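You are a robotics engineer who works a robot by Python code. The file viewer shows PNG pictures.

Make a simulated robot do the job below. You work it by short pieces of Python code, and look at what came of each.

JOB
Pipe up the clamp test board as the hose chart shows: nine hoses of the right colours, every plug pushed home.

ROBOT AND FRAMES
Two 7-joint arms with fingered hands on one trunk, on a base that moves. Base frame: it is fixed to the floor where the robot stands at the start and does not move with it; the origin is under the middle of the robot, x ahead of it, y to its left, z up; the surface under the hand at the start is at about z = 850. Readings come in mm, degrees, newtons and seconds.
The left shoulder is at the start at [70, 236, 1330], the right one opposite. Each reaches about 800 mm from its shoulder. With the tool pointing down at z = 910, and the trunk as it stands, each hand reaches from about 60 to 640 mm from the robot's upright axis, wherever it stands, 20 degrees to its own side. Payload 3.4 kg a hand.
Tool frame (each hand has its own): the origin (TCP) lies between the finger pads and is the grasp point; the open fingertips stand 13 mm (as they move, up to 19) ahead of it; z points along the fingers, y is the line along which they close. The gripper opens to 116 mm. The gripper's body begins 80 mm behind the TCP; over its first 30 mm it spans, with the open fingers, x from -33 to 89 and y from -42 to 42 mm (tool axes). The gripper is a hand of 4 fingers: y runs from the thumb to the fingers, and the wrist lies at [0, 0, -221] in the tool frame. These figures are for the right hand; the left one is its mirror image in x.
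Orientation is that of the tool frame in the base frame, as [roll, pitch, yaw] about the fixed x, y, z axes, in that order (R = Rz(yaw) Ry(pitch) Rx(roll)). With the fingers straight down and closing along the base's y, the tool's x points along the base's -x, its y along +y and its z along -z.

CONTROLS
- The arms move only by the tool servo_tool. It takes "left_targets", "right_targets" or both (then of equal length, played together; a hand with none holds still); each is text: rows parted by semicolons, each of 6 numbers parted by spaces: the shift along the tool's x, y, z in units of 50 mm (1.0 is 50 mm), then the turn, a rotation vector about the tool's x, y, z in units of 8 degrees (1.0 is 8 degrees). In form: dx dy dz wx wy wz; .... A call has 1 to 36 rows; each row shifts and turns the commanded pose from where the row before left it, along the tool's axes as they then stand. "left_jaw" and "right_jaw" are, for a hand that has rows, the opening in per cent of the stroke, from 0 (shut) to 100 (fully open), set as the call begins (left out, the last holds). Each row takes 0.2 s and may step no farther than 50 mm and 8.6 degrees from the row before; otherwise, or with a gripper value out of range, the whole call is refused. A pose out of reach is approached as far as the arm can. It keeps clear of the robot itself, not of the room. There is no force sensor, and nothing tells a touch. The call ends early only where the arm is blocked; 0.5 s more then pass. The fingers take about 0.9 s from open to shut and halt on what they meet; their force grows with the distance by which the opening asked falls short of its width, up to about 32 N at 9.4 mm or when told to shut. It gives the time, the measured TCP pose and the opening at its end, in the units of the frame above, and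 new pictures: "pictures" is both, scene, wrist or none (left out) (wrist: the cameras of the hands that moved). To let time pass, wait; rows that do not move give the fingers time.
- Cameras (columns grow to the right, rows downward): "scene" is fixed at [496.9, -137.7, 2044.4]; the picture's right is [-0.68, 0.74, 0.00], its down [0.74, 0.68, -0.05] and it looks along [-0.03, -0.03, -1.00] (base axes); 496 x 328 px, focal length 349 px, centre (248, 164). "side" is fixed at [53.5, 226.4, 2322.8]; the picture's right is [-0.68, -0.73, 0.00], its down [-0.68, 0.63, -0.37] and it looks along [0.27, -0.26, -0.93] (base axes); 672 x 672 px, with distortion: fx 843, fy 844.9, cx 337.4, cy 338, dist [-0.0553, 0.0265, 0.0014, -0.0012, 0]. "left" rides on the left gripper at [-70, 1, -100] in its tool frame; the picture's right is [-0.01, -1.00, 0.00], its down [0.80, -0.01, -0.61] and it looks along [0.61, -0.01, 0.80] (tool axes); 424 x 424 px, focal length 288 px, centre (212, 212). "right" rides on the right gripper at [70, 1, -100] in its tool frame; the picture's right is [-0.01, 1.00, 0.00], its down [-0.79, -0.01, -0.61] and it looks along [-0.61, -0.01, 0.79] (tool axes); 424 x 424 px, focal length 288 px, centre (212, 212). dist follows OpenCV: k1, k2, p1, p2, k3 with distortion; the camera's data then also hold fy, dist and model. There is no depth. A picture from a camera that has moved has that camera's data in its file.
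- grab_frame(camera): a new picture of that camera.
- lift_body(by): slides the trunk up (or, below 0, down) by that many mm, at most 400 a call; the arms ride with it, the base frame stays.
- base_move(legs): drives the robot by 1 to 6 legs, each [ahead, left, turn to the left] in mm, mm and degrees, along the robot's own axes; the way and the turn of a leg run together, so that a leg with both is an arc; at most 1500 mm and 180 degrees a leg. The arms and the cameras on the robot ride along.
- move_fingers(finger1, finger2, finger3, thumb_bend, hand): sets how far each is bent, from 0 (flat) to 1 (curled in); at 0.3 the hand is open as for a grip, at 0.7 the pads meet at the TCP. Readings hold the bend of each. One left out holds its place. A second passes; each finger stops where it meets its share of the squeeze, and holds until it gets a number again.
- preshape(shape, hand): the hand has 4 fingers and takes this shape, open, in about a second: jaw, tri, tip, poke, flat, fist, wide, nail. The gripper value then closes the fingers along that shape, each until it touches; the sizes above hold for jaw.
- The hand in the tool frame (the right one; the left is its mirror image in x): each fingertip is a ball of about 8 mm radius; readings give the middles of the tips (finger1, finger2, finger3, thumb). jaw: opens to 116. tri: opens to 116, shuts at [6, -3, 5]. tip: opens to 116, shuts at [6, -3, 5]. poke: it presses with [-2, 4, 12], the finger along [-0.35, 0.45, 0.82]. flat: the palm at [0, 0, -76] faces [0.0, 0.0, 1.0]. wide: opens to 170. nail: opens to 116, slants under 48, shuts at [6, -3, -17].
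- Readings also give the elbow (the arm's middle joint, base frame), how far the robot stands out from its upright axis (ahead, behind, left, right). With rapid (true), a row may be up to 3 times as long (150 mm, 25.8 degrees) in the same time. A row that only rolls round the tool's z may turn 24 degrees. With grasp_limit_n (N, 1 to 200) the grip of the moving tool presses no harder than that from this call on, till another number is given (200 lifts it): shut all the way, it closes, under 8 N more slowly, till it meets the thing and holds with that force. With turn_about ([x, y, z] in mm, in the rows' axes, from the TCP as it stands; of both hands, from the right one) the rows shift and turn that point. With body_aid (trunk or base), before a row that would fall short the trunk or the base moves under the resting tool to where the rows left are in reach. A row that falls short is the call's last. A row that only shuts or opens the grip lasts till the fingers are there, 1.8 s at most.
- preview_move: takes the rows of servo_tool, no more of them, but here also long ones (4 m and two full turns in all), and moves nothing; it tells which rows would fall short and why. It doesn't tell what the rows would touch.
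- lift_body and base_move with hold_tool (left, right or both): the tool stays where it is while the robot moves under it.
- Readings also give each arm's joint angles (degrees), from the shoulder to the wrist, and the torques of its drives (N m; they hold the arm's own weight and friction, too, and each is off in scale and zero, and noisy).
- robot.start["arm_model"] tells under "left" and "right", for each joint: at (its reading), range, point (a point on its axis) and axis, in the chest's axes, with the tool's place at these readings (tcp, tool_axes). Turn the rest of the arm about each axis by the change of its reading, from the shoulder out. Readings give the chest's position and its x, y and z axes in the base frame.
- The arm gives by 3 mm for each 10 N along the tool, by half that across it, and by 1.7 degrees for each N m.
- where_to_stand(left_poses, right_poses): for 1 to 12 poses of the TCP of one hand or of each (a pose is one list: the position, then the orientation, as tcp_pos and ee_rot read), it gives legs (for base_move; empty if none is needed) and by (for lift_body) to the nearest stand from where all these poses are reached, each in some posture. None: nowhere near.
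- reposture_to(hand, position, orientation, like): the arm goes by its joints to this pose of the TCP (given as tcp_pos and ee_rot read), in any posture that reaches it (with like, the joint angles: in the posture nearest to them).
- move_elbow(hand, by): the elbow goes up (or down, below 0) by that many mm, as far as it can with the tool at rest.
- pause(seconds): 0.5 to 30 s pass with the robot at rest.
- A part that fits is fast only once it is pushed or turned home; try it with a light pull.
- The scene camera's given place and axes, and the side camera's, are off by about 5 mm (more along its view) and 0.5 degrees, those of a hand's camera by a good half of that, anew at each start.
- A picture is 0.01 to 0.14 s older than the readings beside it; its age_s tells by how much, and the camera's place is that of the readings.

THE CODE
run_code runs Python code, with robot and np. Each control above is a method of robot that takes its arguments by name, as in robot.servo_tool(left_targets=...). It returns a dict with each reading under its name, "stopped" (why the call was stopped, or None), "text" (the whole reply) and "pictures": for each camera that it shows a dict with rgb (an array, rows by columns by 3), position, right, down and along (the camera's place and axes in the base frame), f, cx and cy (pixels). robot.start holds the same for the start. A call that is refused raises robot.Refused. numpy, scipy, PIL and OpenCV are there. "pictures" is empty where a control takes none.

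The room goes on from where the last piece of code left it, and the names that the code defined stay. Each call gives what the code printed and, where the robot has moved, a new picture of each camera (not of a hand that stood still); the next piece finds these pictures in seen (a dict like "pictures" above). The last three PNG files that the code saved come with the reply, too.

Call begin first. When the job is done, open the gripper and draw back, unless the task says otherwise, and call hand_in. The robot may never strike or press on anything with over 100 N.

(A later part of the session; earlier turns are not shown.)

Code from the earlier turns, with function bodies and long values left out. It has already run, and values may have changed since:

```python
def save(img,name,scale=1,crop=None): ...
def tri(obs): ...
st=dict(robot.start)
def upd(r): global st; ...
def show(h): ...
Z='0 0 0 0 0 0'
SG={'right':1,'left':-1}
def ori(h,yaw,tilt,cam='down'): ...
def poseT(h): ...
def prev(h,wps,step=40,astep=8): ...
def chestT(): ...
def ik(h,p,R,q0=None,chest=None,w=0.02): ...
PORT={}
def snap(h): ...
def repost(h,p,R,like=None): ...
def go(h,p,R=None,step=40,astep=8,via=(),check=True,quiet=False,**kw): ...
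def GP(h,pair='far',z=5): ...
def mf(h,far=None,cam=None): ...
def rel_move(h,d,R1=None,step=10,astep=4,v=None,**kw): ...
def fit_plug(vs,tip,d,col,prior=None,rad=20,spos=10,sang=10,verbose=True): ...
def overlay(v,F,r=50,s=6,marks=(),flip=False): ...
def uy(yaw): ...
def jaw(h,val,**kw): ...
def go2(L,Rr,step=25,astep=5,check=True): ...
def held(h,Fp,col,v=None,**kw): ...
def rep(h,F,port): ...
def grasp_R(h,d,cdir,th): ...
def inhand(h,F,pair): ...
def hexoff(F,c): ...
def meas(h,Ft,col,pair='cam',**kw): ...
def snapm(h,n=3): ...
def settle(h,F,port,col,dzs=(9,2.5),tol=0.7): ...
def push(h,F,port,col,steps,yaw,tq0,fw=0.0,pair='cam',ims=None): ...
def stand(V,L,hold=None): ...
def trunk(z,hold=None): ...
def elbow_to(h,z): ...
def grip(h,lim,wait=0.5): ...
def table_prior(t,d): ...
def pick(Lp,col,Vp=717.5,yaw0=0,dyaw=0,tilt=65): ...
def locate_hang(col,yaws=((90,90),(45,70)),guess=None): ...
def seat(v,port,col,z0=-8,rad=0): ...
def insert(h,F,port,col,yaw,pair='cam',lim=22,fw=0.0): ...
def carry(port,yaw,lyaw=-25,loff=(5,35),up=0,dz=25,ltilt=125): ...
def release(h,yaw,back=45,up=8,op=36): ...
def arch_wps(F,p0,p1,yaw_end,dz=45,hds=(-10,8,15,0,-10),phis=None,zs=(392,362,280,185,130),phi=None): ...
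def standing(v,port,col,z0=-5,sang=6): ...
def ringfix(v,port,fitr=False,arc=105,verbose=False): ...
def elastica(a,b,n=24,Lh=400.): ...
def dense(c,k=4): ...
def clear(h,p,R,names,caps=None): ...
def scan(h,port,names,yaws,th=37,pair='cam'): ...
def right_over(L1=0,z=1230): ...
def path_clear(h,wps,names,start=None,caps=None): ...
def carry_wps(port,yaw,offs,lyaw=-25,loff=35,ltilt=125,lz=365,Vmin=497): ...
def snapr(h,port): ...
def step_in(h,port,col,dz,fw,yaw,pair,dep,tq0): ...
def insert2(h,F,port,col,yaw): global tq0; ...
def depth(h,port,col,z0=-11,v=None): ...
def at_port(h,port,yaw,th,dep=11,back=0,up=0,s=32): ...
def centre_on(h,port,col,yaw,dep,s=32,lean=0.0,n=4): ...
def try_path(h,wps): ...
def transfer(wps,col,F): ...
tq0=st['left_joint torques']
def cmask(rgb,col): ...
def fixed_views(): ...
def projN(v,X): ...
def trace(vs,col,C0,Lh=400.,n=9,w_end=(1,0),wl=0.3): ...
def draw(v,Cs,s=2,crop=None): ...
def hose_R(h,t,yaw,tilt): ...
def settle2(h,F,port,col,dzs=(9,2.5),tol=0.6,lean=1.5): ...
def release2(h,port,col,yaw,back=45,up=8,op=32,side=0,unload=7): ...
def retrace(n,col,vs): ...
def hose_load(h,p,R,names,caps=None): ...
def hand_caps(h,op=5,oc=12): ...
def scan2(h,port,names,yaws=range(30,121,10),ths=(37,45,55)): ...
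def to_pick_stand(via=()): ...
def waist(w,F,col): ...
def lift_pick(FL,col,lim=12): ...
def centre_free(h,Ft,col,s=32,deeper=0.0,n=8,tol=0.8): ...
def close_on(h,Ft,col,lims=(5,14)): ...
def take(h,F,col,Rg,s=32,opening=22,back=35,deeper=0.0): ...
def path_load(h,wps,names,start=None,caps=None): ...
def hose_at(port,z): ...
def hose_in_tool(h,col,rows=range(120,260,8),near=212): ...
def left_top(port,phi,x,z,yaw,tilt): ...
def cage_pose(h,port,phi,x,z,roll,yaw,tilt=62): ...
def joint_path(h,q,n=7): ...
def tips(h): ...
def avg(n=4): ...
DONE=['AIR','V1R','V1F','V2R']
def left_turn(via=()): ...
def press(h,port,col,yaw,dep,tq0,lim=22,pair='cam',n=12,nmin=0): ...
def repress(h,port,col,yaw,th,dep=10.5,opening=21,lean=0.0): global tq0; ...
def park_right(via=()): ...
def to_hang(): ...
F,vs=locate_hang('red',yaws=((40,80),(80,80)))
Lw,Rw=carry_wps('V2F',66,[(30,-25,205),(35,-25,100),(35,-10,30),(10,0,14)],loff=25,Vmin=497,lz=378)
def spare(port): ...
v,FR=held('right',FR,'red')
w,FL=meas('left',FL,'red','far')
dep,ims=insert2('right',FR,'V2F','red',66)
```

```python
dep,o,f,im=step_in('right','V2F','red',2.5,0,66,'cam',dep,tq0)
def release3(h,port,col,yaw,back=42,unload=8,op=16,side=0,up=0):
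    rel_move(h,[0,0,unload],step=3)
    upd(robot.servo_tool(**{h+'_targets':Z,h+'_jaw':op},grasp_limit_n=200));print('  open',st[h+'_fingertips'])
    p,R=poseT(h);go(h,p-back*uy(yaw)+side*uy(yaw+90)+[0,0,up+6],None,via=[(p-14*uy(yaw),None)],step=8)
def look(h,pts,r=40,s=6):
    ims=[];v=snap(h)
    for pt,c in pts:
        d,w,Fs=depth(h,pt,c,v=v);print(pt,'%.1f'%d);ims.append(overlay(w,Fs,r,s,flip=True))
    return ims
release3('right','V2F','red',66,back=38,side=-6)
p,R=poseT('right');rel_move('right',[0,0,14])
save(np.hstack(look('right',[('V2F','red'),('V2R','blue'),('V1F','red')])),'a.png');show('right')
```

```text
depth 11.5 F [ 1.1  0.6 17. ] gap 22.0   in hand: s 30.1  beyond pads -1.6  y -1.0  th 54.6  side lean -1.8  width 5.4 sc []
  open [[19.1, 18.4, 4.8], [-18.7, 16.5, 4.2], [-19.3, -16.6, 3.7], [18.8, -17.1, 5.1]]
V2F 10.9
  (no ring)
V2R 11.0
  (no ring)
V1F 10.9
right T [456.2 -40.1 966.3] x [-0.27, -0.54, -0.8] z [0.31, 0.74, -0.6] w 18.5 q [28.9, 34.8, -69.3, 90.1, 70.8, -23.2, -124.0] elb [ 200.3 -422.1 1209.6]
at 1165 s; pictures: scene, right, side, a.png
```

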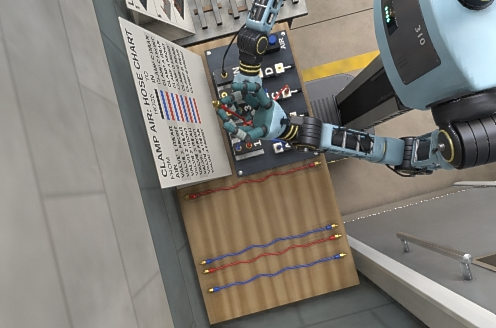

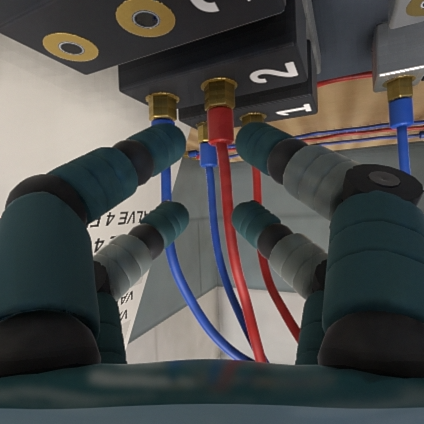

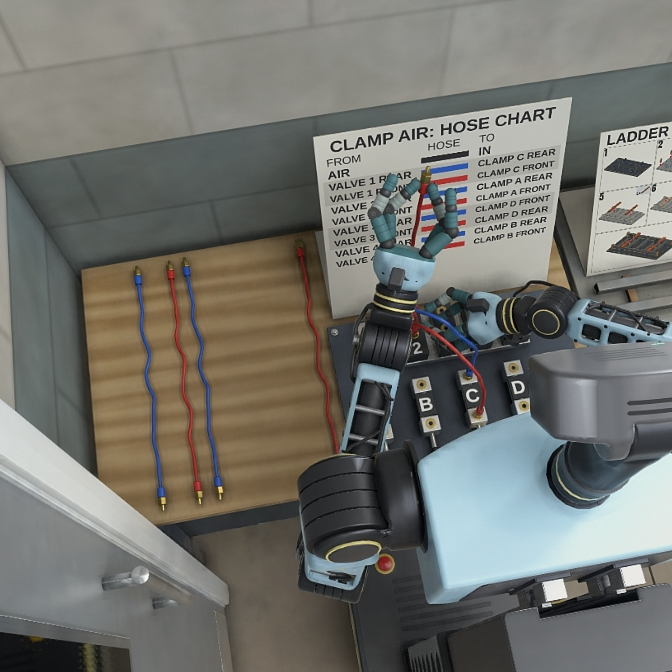

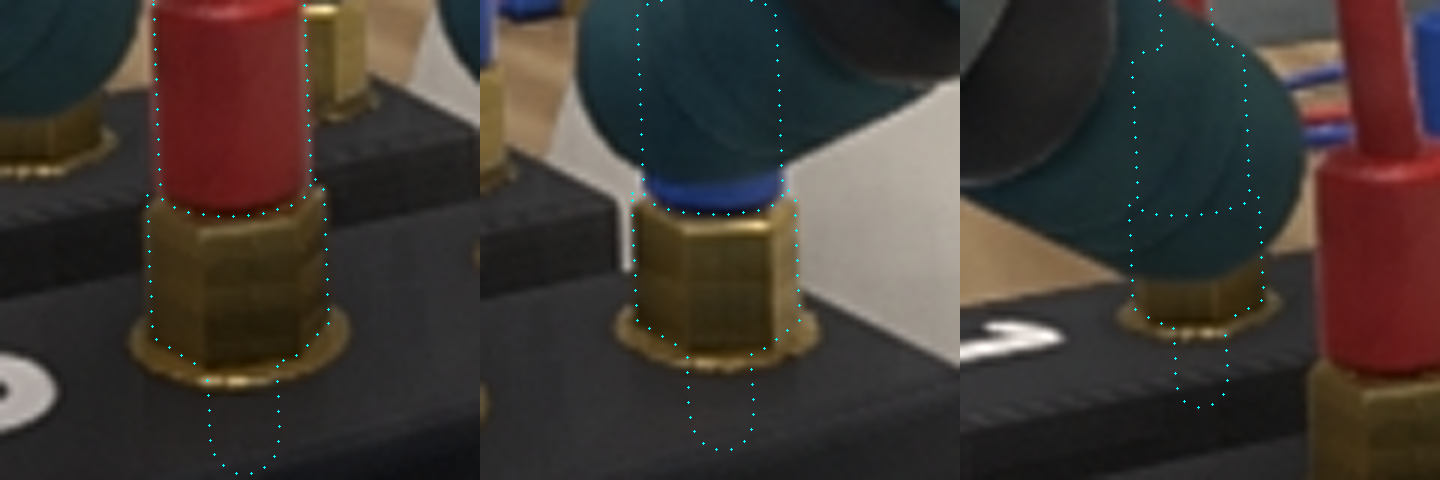

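```python
def cage_up(port,col,via,yaw=68,z=1188):
    Hp=hose_at(port,z);Rc=ori('right',yaw,68);wps=list(via)+[(Hp-58*Rc[:,2],Rc)]
    for r in path_load('right',wps,DONE,caps=hand_caps('right',18,18)): print(r)
    go('right',*wps[-1],via=wps[:-1],step=18,astep=6);jaw('right',50)
    R=poseT('right')[1]
    c,X=hose_in_tool('right',col);print(c);assert abs(c[1])<70 and 10<c[2]<120
    rel_move('right',R@[0,c[1],max(0,c[2]-45)],step=12)
    c,X=hose_in_tool('right',col);print(c);assert abs(c[1])<15 and 10<c[2]<80
    rel_move('right',R@[0,c[1],c[2]+24],step=12);c,X=hose_in_tool('right',col);print(c);show('right')
    return c
p,R=poseT('right')
c=cage_up('V2F','red',[(p+[18,-8,70],None),(p+[22,-12,150],None)])
save(snap('right')['rgb'],'a.png',1.5)
```

```text
F 0.1 AIR cap18 z1095 | gap -3 chart 88
F 0.0  cap0 z0 | gap 11 chart 99
F 0.0  cap0 z0 | gap 42 chart 125
  jaw 50 57.4 [0.5, 0.5, 0.5, 0.5] [[19.0, 36.8, 5.3], [-18.6, 36.7, 4.8], [-19.6, -37.4, 5.2], [19.0, -37.4, 4.8]]
[-18.4  45.3  73.9]
[-6.6 -0.6 50.7]
[  7.9   1.4 -24.8]
right T [ 464.3   57.2 1170. ] x [-0.14, -0.35, -0.93] z [0.34, 0.86, -0.38] w 57.4 q [36.0, 29.5, -61.5, 110.2, 53.2, -32.5, -98.0] elb [ 234.3 -399.5 1219.9]
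at 1173 s; pictures: scene, right, side, a.png
```

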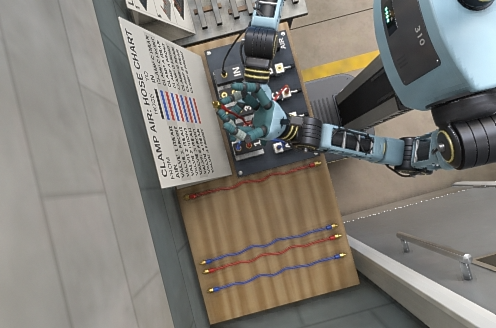

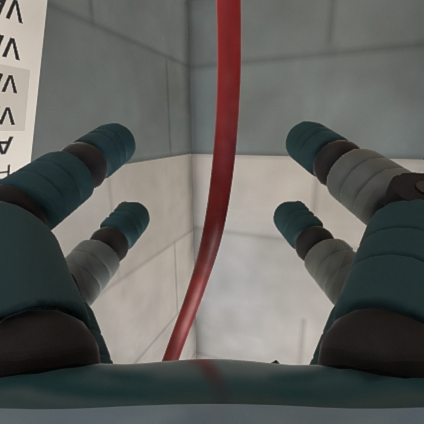

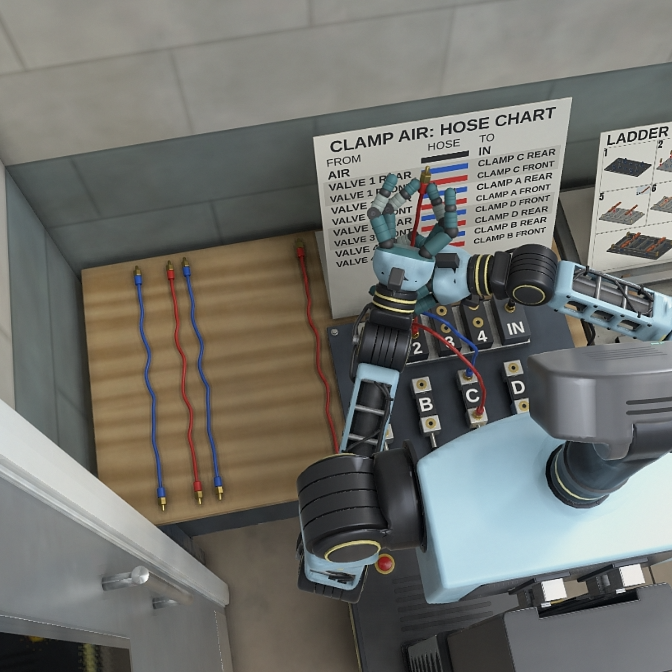

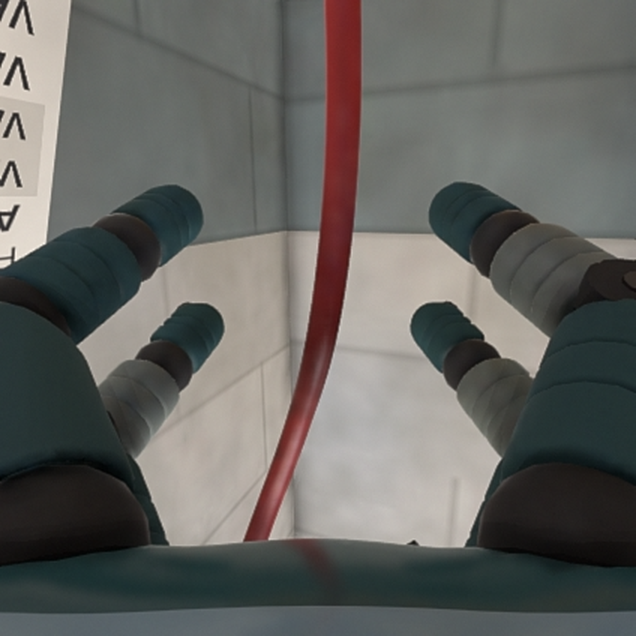

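```python
grip('right',10,0)
stand(-110,-110,'both');elbow_to('right',1195);elbow_to('left',1150);show('left');show('right')
ph=152
Rw=[cage_pose('right','V2F',ph,25,238,8,66,66),cage_pose('right','V2F',ph,72,222,38,62,60)]
Lw=[left_top('V2F',ph,75,372,-25,122),left_top('V2F',ph,195,290,-25,110)]
hold=cage_pose('right','V2F',ph,115,190,75,60,47)
try_path('right',Rw+[hold]);try_path('left',Lw)
go2(Lw,Rw,step=15,astep=4)
mf('left',far=0.52)
p,R=poseT('left');go('left',p+[-45,30,-70],ori('left',-25,100,'up'),via=[(p+[-20,10,-25],None)],step=12,astep=4);jaw('left',36,grasp_limit_n=200);show('left')
go('right',*hold,step=10,astep=4);show('right');upd(robot.pause(seconds=3))
vs=fixed_views();save(draw(vs[0],[],3,(250,230,600,500)),'a.png')
```

```text
grip 10 [0.71, 0.71, 0.72, 0.7] [[20.4, 7.1, 4.1], [-19.0, 7.3, 3.7], [-18.5, -4.3, 3.6], [18.4, -4.0, 3.7]]
stand [-105.4 -109.8 1414.2]
left T [ 497.4   12.7 1347.6] x [0.52, -0.25, -0.82] z [0.74, -0.35, 0.57] w 64.2 q [12.1, 13.3, -16.5, 99.7, 2.5, 18.4, 106.9] elb [  44.2  179.3 1158.3]
right T [ 465.4   56.1 1170.9] x [-0.14, -0.35, -0.93] z [0.34, 0.86, -0.38] w 0.0 q [36.1, -5.7, -35.1, 70.9, 58.6, -47.8, -135.1] elb [ 132.1 -301.4 1208.1]
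   qmin [  31.   -2.  -62.   77.   34.  -58. -159.] qmax [  40.    6.  -36.   92.   57.  -49. -135.] err 0.0 elbow L -321 z 1191..1214 end [  40.    6.  -62.   92.   34.  -58. -159.]
    every row is in reach
   qmin [-48.  14. -16. 103.   2.  16. 105.] qmax [  9.  27.   3. 134.   4.  27. 107.] err 0.0 elbow L 254 z 1150..1230 end [-48.  27.   3. 134.   4.  27. 107.]
    every row is in reach
  fingers [0.48, 0.53, 0.52, 0.48] [[-19.7, 39.7, 3.7], [19.7, 32.9, 5.8], [18.9, -33.0, 5.1], [-19.1, -40.4, 5.2]]
  jaw 36 41.5 [0.56, 0.56, 0.56, 0.56] [[-19.3, 29.2, 5.3], [18.6, 28.0, 3.6], [19.1, -27.6, 3.9], [-18.9, -28.8, 5.1]]
left T [ 234.7  113.3 1178.4] x [0.16, -0.08, -0.98] z [0.89, -0.41, 0.18] w 41.5 q [-61.2, 29.0, 7.6, 130.5, 3.0, 33.3, 108.2] elb [-230.8  266.4 1274.9]
right T [ 368.1   56.2 1117.4] x [0.75, -0.64, -0.19] z [0.37, 0.63, -0.68] w 0.0 q [41.0, 6.3, -63.5, 92.1, 33.8, -57.5, -157.2] elb [ 146.2 -353.8 1215.3]
at 1196 s; pictures: scene, right, left, side, a.png
```

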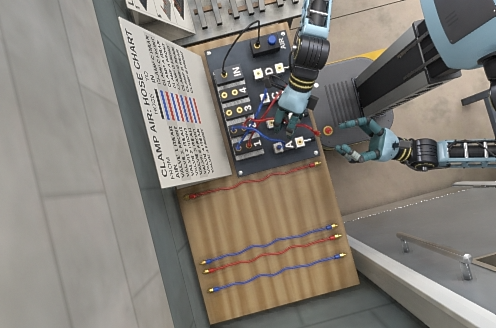

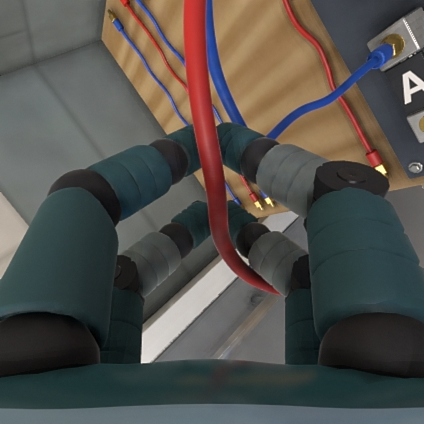

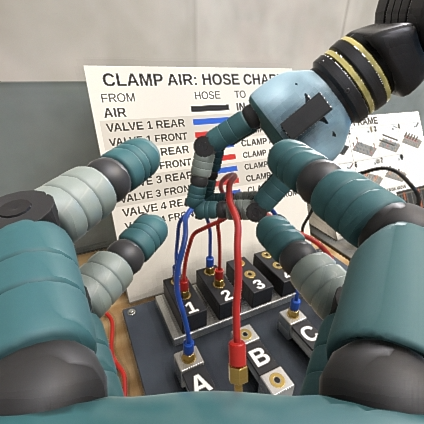

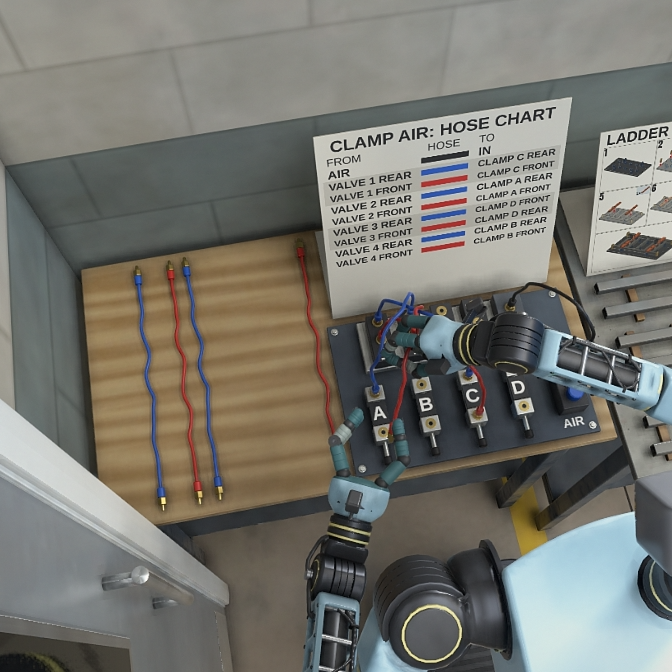

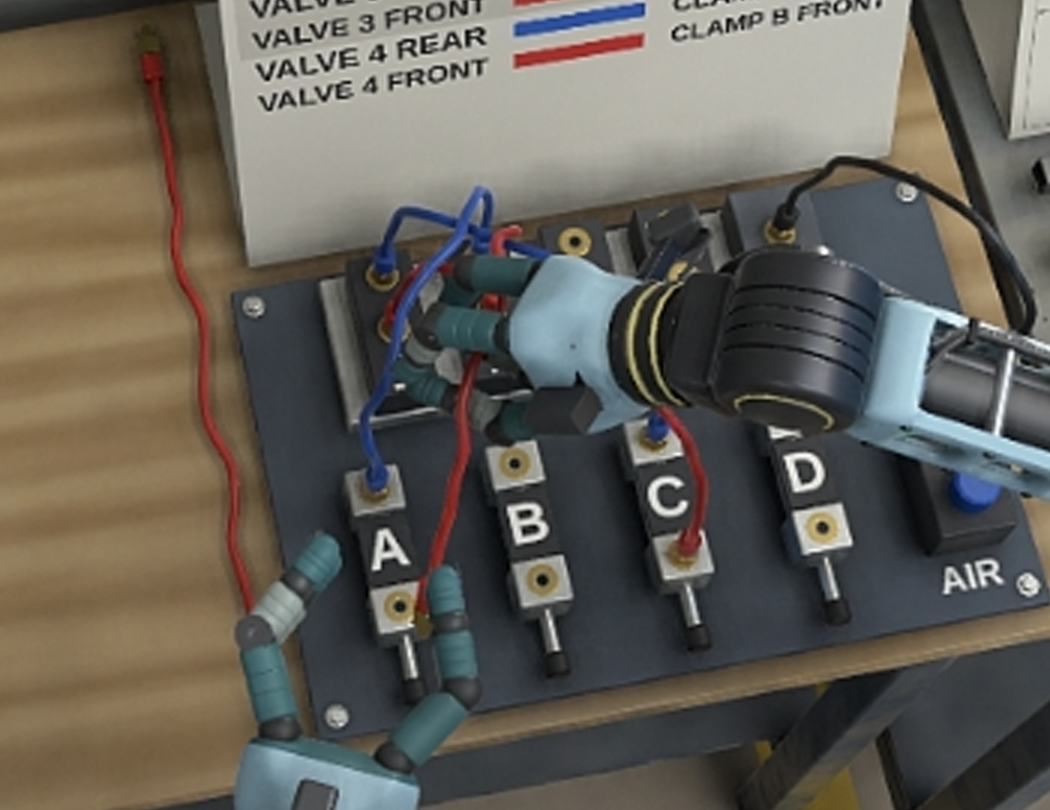

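```python
go('right',*cage_pose('right','V2F',ph,90,190,75,60,47),step=8,astep=4)
stand(-165,-125,'right');show('left');show('right')
Rl=ori('left',-25,45);pl=np.array([215,130,1065.])
q,e,el=ik('left',pl,Rl,q0=[-20,20,0,125,0,-40,-80]);print(q,e,el);joint_path('left',q)
assert e<1
repost('left',pl,Rl,q);upd(robot.pause(seconds=2))
v1=snap('left');vs=fixed_views();save(v1['rgb'],'a.png',2);save(draw(vs[0],[],4,(320,330,480,480)),'b.png')
```

```text
stand [-165.2 -126.1 1413.5]
left T [ 176.4   96.9 1178.5] x [0.16, -0.08, -0.98] z [0.89, -0.42, 0.18] w 41.3 q [-61.3, 29.0, 7.5, 130.5, 2.9, 33.4, 108.1] elb [-287.3  247.4 1273.9]
right T [ 388.8   44.  1117.3] x [0.75, -0.64, -0.19] z [0.37, 0.64, -0.68] w 0.0 q [51.4, 0.5, -63.3, 70.4, 47.4, -49.4, -168.7] elb [ 122.9 -342.5 1252.9]
[-43.6  41.3  11.4 136.1  39.9 -44.5 -93.8] 0.017332490493392264 [-214.   295.5 1247.5]
  tcp [ 174.   96. 1179.] cam [  73.  143. 1230.] elbow [-290.  247. 1274.]
  tcp [ 202.  112. 1158.] cam [  94.  116. 1215.] elbow [-278.  256. 1267.]
  tcp [ 222.  124. 1136.] cam [ 113.   96. 1182.] elbow [-266.  264. 1261.]
  tcp [ 233.  131. 1114.] cam [ 121.   93. 1141.] elbow [-253.  272. 1256.]
  tcp [ 236.  134. 1094.] cam [ 117.  109. 1105.] elbow [-240.  280. 1252.]
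  tcp [ 229.  133. 1077.] cam [ 108.  142. 1085.] elbow [-227.  288. 1249.]
  tcp [ 215.  130. 1065.] cam [ 106.  181. 1086.] elbow [-214.  295. 1248.]
left T [ 214.2  129.2 1064.7] x [0.64, -0.3, 0.7] z [0.64, -0.3, -0.71] w 41.7 q [-45.4, 44.2, 11.4, 136.6, 38.8, -42.5, -90.7] elb [-210.3  304.9 1260.8]
at 1206 s; pictures: scene, right, left, side, a.png, b.png
```

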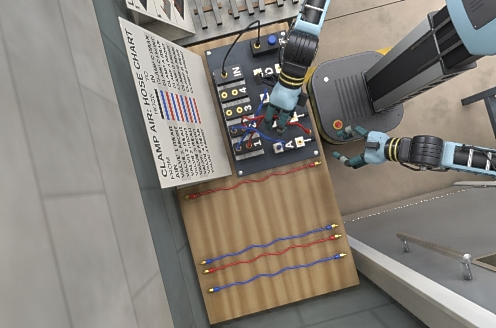

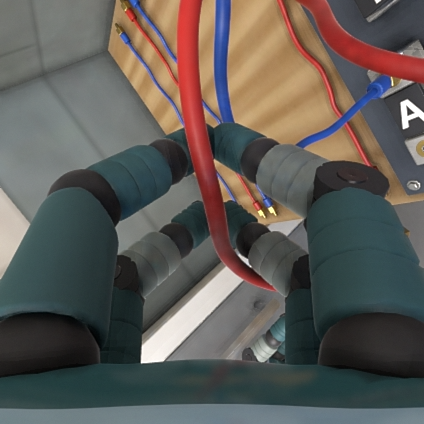

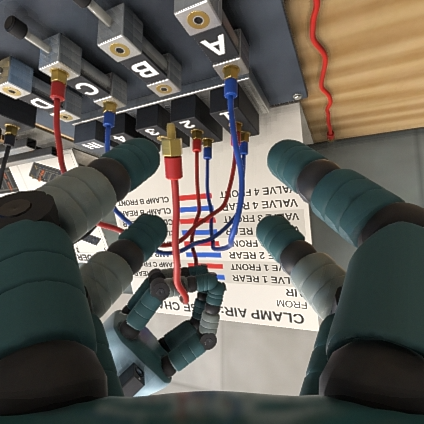

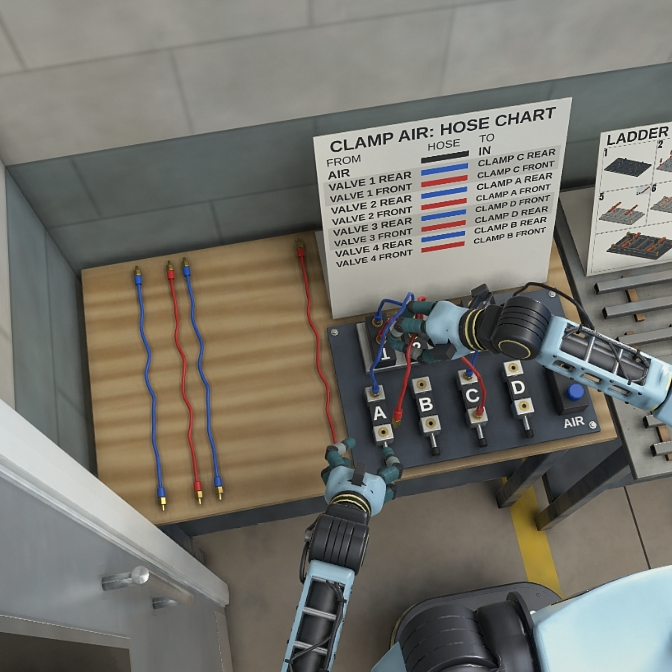

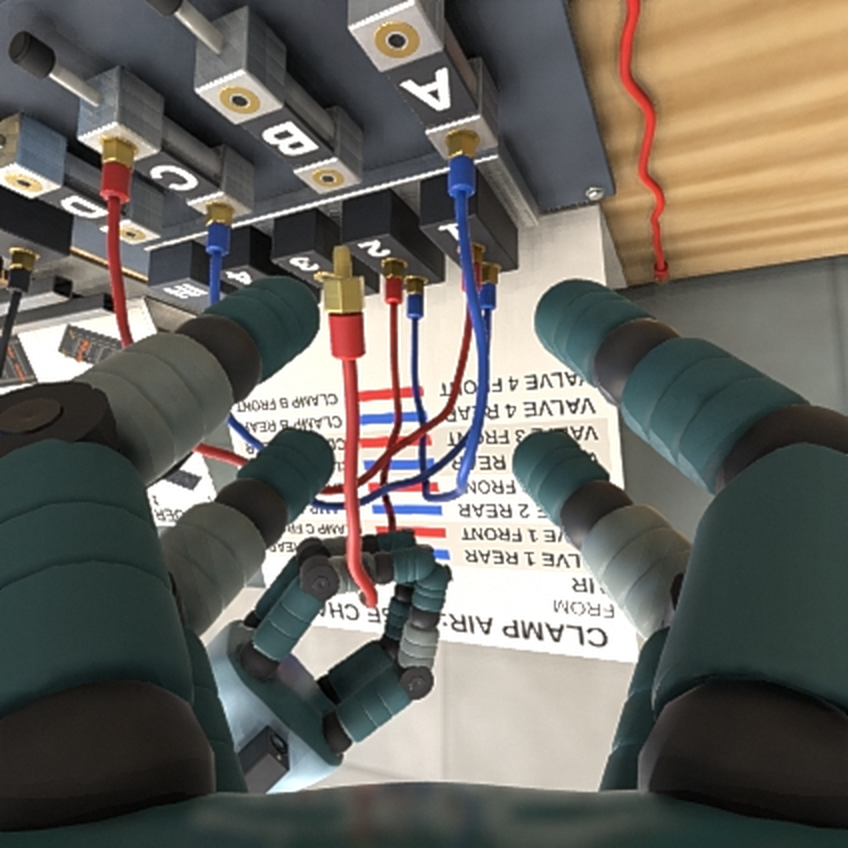

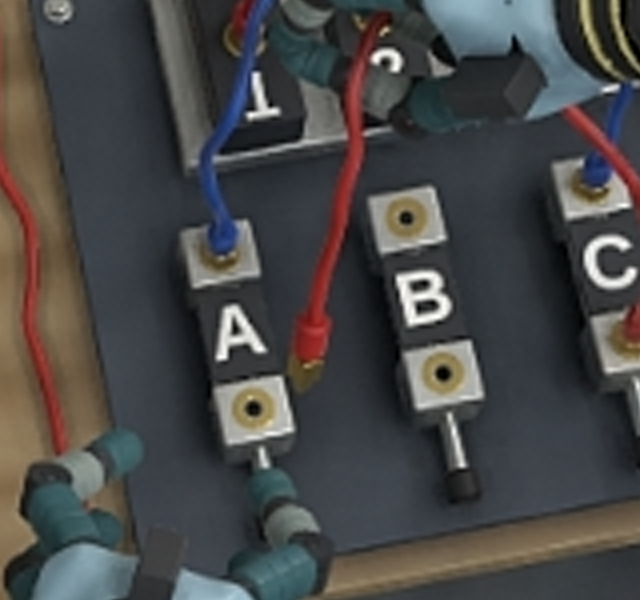

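```python
import inspect
print(poseT('left'),poseT('right'),chestT())
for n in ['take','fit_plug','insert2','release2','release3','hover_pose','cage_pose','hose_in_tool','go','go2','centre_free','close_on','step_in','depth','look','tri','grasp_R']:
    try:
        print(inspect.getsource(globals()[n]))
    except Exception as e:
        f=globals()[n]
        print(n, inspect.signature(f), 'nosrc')
```

```text
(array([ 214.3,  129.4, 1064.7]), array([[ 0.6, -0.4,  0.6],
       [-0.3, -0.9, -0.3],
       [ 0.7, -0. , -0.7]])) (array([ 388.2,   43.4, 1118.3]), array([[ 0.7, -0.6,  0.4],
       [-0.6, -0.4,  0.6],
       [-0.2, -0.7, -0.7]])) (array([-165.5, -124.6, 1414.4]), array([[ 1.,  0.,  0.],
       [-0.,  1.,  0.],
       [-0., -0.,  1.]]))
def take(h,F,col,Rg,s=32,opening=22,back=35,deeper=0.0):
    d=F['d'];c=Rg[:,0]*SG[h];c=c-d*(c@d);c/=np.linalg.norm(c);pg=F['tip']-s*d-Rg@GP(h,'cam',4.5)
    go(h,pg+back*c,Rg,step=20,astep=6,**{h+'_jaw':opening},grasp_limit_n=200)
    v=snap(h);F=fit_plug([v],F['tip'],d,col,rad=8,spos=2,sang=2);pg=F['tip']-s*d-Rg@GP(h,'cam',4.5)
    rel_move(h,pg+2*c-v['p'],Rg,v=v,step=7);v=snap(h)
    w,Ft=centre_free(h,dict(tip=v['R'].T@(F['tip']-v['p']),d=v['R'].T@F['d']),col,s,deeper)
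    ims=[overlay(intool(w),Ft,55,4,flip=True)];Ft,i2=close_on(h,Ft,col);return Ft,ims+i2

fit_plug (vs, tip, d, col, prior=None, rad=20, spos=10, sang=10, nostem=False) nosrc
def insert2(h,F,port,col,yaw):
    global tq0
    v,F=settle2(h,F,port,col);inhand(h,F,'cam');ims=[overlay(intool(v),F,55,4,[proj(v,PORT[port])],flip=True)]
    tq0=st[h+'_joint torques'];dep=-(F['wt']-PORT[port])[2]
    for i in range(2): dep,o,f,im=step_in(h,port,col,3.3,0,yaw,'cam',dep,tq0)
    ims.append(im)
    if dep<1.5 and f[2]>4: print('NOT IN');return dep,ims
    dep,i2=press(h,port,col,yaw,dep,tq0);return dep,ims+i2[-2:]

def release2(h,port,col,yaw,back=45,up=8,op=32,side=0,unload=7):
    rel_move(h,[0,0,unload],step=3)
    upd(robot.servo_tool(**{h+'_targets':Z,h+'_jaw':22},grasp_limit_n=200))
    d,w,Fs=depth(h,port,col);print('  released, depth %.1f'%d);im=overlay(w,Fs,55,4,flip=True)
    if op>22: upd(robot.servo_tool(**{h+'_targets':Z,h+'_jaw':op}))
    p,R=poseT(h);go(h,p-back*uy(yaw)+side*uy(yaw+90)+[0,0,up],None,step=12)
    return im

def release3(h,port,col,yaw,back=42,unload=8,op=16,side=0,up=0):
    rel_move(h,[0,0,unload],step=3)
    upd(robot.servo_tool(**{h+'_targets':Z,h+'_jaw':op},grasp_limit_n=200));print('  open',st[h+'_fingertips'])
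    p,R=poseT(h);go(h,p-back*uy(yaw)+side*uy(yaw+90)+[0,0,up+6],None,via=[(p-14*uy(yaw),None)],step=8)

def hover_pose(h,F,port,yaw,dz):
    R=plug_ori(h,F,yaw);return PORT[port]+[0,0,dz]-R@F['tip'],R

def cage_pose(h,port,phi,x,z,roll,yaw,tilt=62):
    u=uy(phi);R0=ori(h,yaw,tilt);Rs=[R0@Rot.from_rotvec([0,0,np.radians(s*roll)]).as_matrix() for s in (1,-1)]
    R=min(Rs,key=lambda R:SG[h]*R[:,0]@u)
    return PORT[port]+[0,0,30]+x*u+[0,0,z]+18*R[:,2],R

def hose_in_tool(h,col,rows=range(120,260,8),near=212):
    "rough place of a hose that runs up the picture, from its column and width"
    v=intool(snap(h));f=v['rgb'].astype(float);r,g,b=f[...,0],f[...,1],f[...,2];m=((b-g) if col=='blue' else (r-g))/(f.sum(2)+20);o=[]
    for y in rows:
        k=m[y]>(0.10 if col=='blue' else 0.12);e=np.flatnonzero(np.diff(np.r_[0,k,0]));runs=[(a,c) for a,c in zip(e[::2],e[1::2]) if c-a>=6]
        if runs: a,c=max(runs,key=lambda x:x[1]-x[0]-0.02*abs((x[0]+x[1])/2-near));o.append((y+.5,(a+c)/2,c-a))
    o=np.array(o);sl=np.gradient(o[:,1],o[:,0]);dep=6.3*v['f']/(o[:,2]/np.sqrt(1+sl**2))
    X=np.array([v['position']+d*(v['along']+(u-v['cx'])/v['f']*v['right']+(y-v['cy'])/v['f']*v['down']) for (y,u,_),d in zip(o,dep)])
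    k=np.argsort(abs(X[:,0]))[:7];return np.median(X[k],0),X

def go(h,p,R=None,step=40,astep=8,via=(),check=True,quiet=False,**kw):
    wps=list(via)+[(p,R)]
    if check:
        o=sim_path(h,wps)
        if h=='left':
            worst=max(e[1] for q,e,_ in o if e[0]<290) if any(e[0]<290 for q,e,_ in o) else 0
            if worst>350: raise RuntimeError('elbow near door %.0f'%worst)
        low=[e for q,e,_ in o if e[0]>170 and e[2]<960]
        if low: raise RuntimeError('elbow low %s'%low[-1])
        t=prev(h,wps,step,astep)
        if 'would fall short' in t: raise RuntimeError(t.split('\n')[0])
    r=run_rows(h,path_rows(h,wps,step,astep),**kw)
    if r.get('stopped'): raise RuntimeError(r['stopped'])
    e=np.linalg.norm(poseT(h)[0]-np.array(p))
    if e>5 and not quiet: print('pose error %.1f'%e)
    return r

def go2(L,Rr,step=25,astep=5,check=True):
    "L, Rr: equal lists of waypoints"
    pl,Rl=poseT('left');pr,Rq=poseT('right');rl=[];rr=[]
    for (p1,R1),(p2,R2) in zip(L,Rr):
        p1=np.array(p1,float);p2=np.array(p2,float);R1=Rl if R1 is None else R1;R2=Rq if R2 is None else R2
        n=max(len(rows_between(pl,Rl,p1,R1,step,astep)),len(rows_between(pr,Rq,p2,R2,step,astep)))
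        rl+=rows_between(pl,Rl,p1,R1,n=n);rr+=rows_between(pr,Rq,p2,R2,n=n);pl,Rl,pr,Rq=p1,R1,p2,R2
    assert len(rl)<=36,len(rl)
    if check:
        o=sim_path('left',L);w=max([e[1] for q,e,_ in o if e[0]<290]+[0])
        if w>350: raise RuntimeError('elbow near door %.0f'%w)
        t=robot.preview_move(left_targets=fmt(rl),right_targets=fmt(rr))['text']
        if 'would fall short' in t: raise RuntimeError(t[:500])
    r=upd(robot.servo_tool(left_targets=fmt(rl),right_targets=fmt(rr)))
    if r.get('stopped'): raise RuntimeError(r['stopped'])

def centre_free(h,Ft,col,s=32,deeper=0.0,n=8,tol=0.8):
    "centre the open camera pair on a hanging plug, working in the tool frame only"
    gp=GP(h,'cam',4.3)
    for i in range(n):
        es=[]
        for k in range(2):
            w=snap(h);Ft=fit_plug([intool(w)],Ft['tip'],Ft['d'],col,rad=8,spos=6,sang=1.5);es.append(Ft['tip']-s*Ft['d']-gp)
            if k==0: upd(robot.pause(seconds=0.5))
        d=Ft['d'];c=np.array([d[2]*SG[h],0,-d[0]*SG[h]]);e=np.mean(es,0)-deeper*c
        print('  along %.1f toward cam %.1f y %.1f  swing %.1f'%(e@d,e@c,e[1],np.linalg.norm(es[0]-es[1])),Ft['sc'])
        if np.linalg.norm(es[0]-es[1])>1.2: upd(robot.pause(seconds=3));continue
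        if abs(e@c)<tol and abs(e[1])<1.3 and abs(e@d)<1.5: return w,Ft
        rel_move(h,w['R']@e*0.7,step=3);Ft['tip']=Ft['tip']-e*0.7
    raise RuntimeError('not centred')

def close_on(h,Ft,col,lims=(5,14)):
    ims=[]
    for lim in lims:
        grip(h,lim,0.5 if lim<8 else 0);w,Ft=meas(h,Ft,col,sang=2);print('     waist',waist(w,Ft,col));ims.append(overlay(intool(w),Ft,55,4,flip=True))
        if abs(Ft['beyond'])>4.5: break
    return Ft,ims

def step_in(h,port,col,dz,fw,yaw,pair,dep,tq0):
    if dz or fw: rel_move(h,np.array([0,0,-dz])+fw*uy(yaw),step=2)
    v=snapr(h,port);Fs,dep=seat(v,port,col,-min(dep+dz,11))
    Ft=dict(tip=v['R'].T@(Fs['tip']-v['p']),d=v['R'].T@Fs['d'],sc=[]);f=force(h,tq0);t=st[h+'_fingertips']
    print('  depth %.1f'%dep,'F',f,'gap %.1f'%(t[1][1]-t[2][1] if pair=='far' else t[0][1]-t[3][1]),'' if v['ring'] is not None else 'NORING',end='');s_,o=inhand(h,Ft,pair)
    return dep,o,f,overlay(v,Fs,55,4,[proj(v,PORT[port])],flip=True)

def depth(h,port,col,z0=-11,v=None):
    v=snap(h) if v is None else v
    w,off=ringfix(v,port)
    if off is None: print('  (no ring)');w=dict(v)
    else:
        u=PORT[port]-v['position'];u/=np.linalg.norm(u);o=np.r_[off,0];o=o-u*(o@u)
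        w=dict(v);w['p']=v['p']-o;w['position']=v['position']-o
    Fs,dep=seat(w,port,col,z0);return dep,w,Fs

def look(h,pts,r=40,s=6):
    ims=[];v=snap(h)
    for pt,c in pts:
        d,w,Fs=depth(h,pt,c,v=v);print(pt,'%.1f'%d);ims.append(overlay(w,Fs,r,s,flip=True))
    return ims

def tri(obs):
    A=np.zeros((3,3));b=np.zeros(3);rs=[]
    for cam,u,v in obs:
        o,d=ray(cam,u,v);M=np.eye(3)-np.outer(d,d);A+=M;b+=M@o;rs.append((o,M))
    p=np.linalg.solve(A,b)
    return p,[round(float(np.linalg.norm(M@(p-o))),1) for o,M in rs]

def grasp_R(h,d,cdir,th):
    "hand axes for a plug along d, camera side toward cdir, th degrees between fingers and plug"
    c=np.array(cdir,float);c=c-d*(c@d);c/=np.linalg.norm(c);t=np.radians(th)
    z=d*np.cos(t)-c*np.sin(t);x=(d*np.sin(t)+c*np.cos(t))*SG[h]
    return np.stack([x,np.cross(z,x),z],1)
at 1206 s; pictures: none, as the robot has not moved
```

```python
v1=snap('left');vs=fixed_views()
J,res=tri([(vs[0],398.5,410),(v1,174,179)]);print(J,res)
from PIL import Image
Image.fromarray(v1['rgb']).resize((848,848),Image.BICUBIC).save('a.png')
Image.fromarray(vs[0]['rgb'][330:500,320:490]).resize((850,850),Image.BICUBIC).save('b.png')
vr=snap('right');Image.fromarray(vr['rgb']).resize((848,848),Image.BICUBIC).save('c.png')
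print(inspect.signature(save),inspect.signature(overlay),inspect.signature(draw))
```

```text
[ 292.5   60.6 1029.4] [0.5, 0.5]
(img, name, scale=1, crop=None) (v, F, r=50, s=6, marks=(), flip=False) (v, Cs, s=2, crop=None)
at 1206 s; pictures: a.png, b.png, c.png
```

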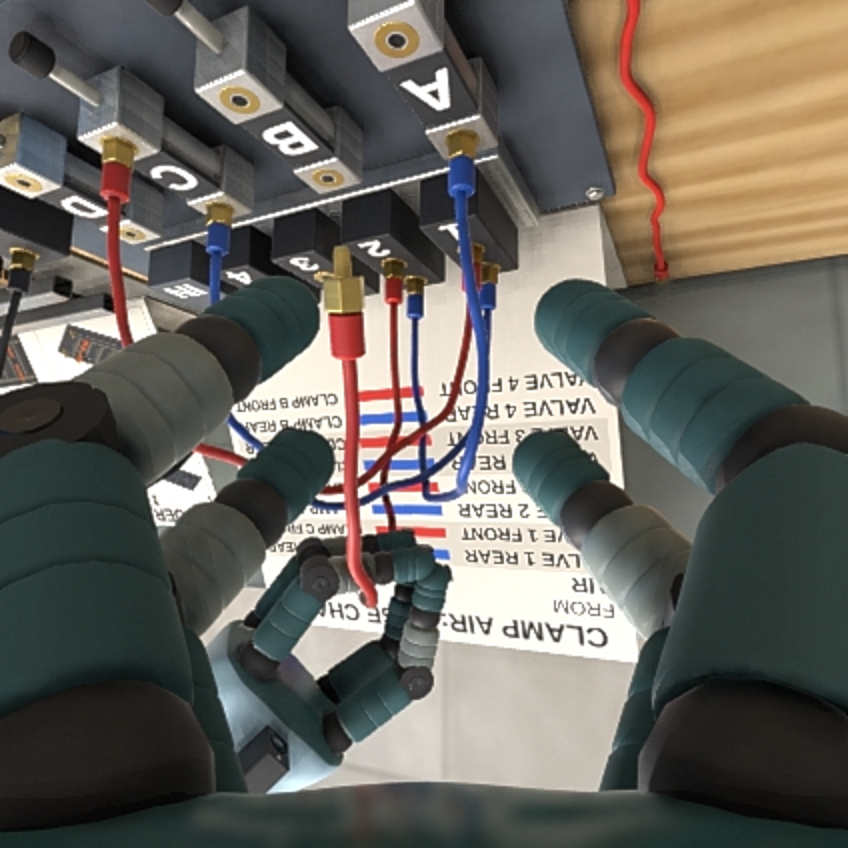

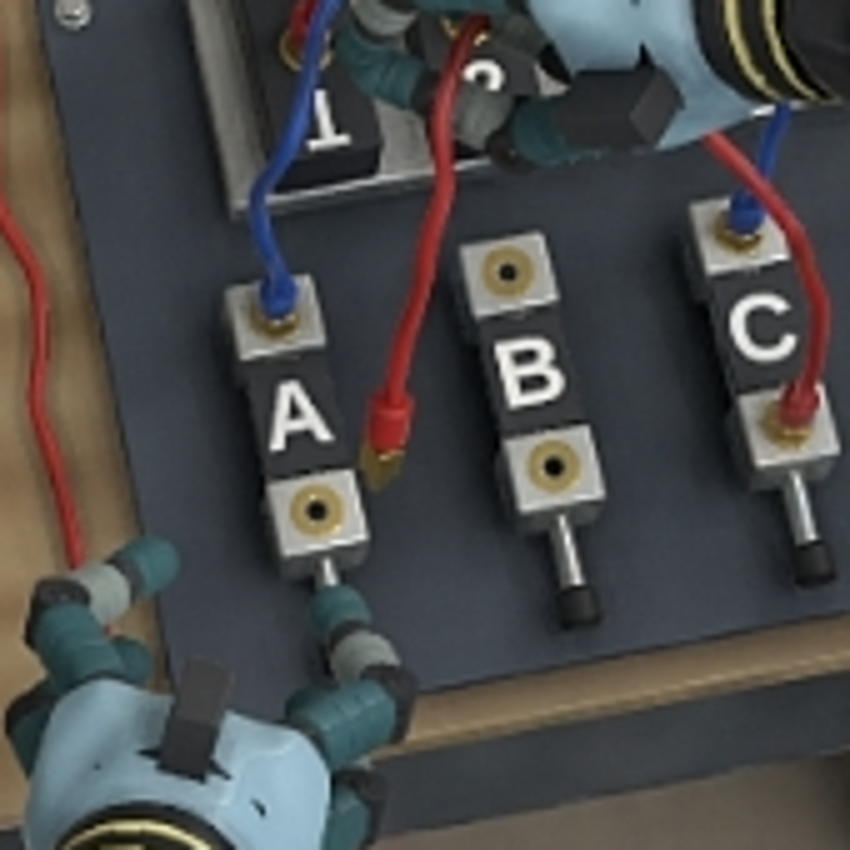

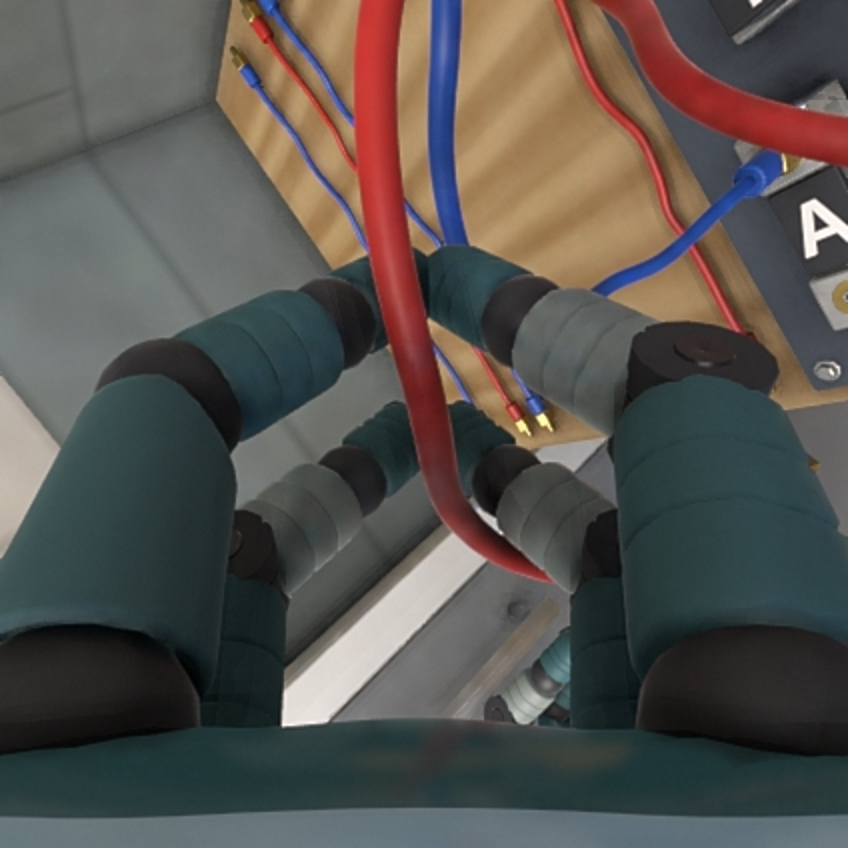

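```python
Tp,res=tri([(vs[0],320+375/5,330+488/5),(v1,171,123)]);print(Tp,res,np.linalg.norm(Tp-J))
d=(Tp-J)/np.linalg.norm(Tp-J)
F=fit_plug([v1,vs[0]],Tp,d,'red',rad=8,spos=4,sang=8);print(F['tip'],F['d'],F['sc'])
save(np.hstack([overlay(v1,F,50,6),overlay(vs[0],F,25,12)]),'a.png')
Rg=grasp_R('left',F['d'],-uy(-25),45);print(Rg)
d=F['d'];c=Rg[:,0]*SG['left'];c=c-d*(c@d);c/=np.linalg.norm(c);pg=F['tip']-32*d-Rg@GP('left','cam',4.5);print(pg,pg+35*c)
print(prev('left',[(pg+35*c,Rg),(pg,Rg)],20,6))
```

```text
[274.9  67.7 992.5] [0.6, 0.6] 41.4739251197467
[276.5  66.8 991.2] [-0.5  0.2 -0.9] [1.03, 0.89]
[[ 0.9 -0.4  0.2]
 [-0.4 -0.9 -0.1]
 [ 0.3  0.  -1. ]]
[ 306.9   54.  1028.3] [ 279.6   67.4 1045.6]
every row is in reach
left fingertips at the last pose, as now bent (base frame): [[253.0, -124.0, 1020.0], [273.0, -155.0, 1031.0], [322.0, -124.0, 1029.0], [303.0, -94.0, 1018.0]]
at 1206 s; pictures: scene, side, a.png
```

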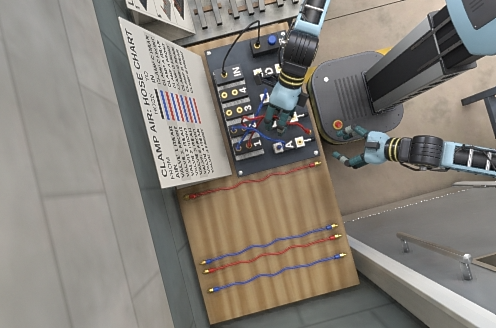

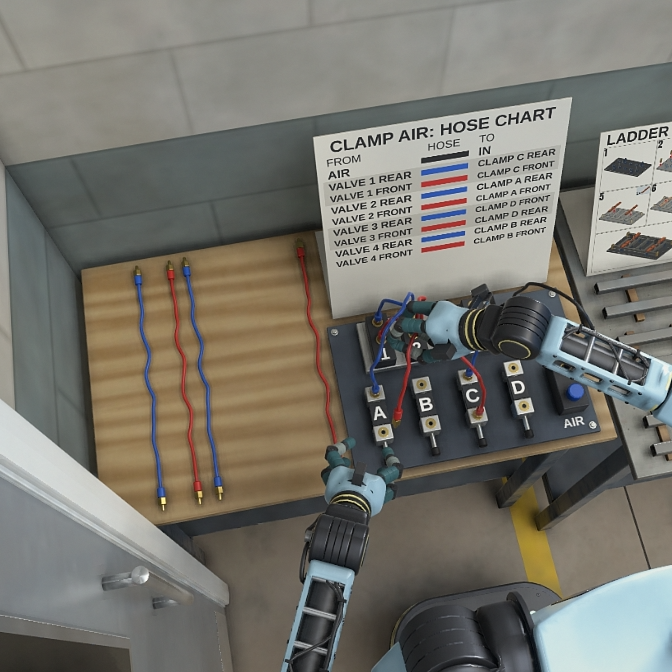

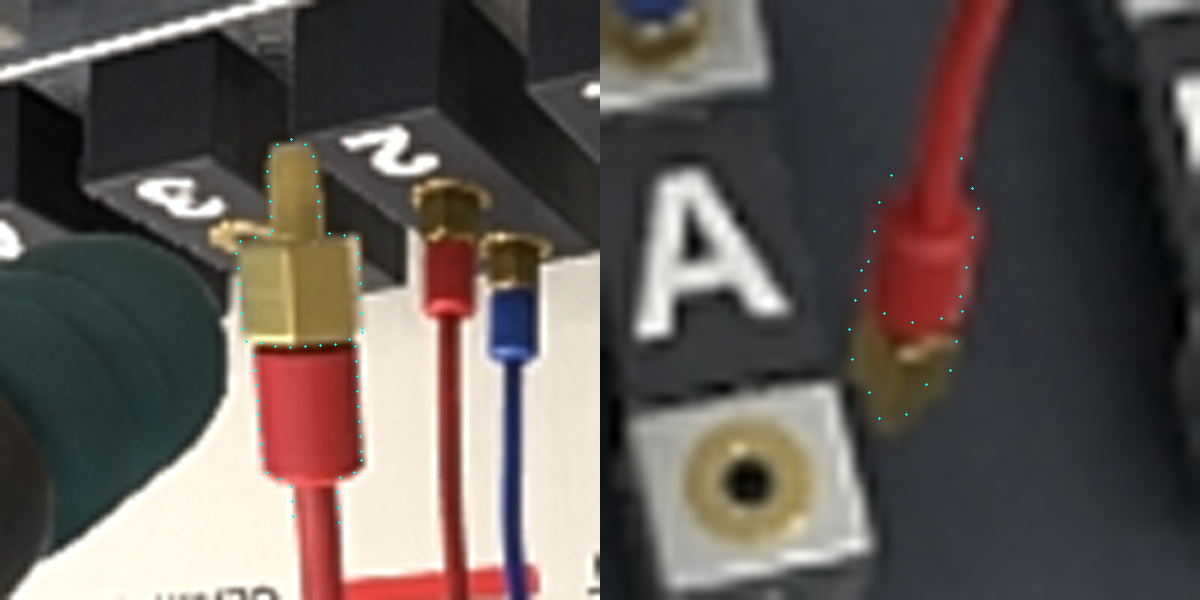

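```python
Rg=grasp_R('left',F['d'],-uy(-25),48)
FL,ims=take('left',F,'red',Rg,opening=24)
save(np.hstack(ims),'a.png');print(poseT('left'))
```

```text
along 0.7 toward cam 3.4 y 0.9  swing 1.2 [1.18]
  along 0.2 toward cam 1.6 y -0.4  swing 0.6 [1.17]
  along -0.2 toward cam -0.0 y -0.4  swing 0.7 [1.16]
  grip 5 [0.66, 0.71, 0.71, 0.67] [[-19.0, 13.6, 4.1], [18.6, 6.1, 4.0], [18.6, -5.9, 4.1], [-19.5, -11.0, 3.4]]
  in hand: s 31.4  beyond pads 0.2  y 1.5  th 43.0  side lean -0.1  width 5.8 sc [1.09]
     hex -5
     waist 10.5
  grip 14 [0.67, 0.71, 0.71, 0.67] [[-19.0, 12.9, 3.9], [18.1, 4.9, 3.9], [18.4, -5.3, 3.9], [-19.3, -10.0, 4.4]]
  in hand: s 30.9  beyond pads -0.1  y 1.4  th 42.6  side lean -0.1  width 5.6 sc [1.06]
     hex -5
     waist 9.1
(array([ 302.4,   57. , 1030.6]), array([[ 0.9, -0.4,  0.3],
       [-0.4, -0.9, -0.2],
       [ 0.3,  0. , -0.9]]))
at 1216 s; pictures: scene, left, side, a.png
```

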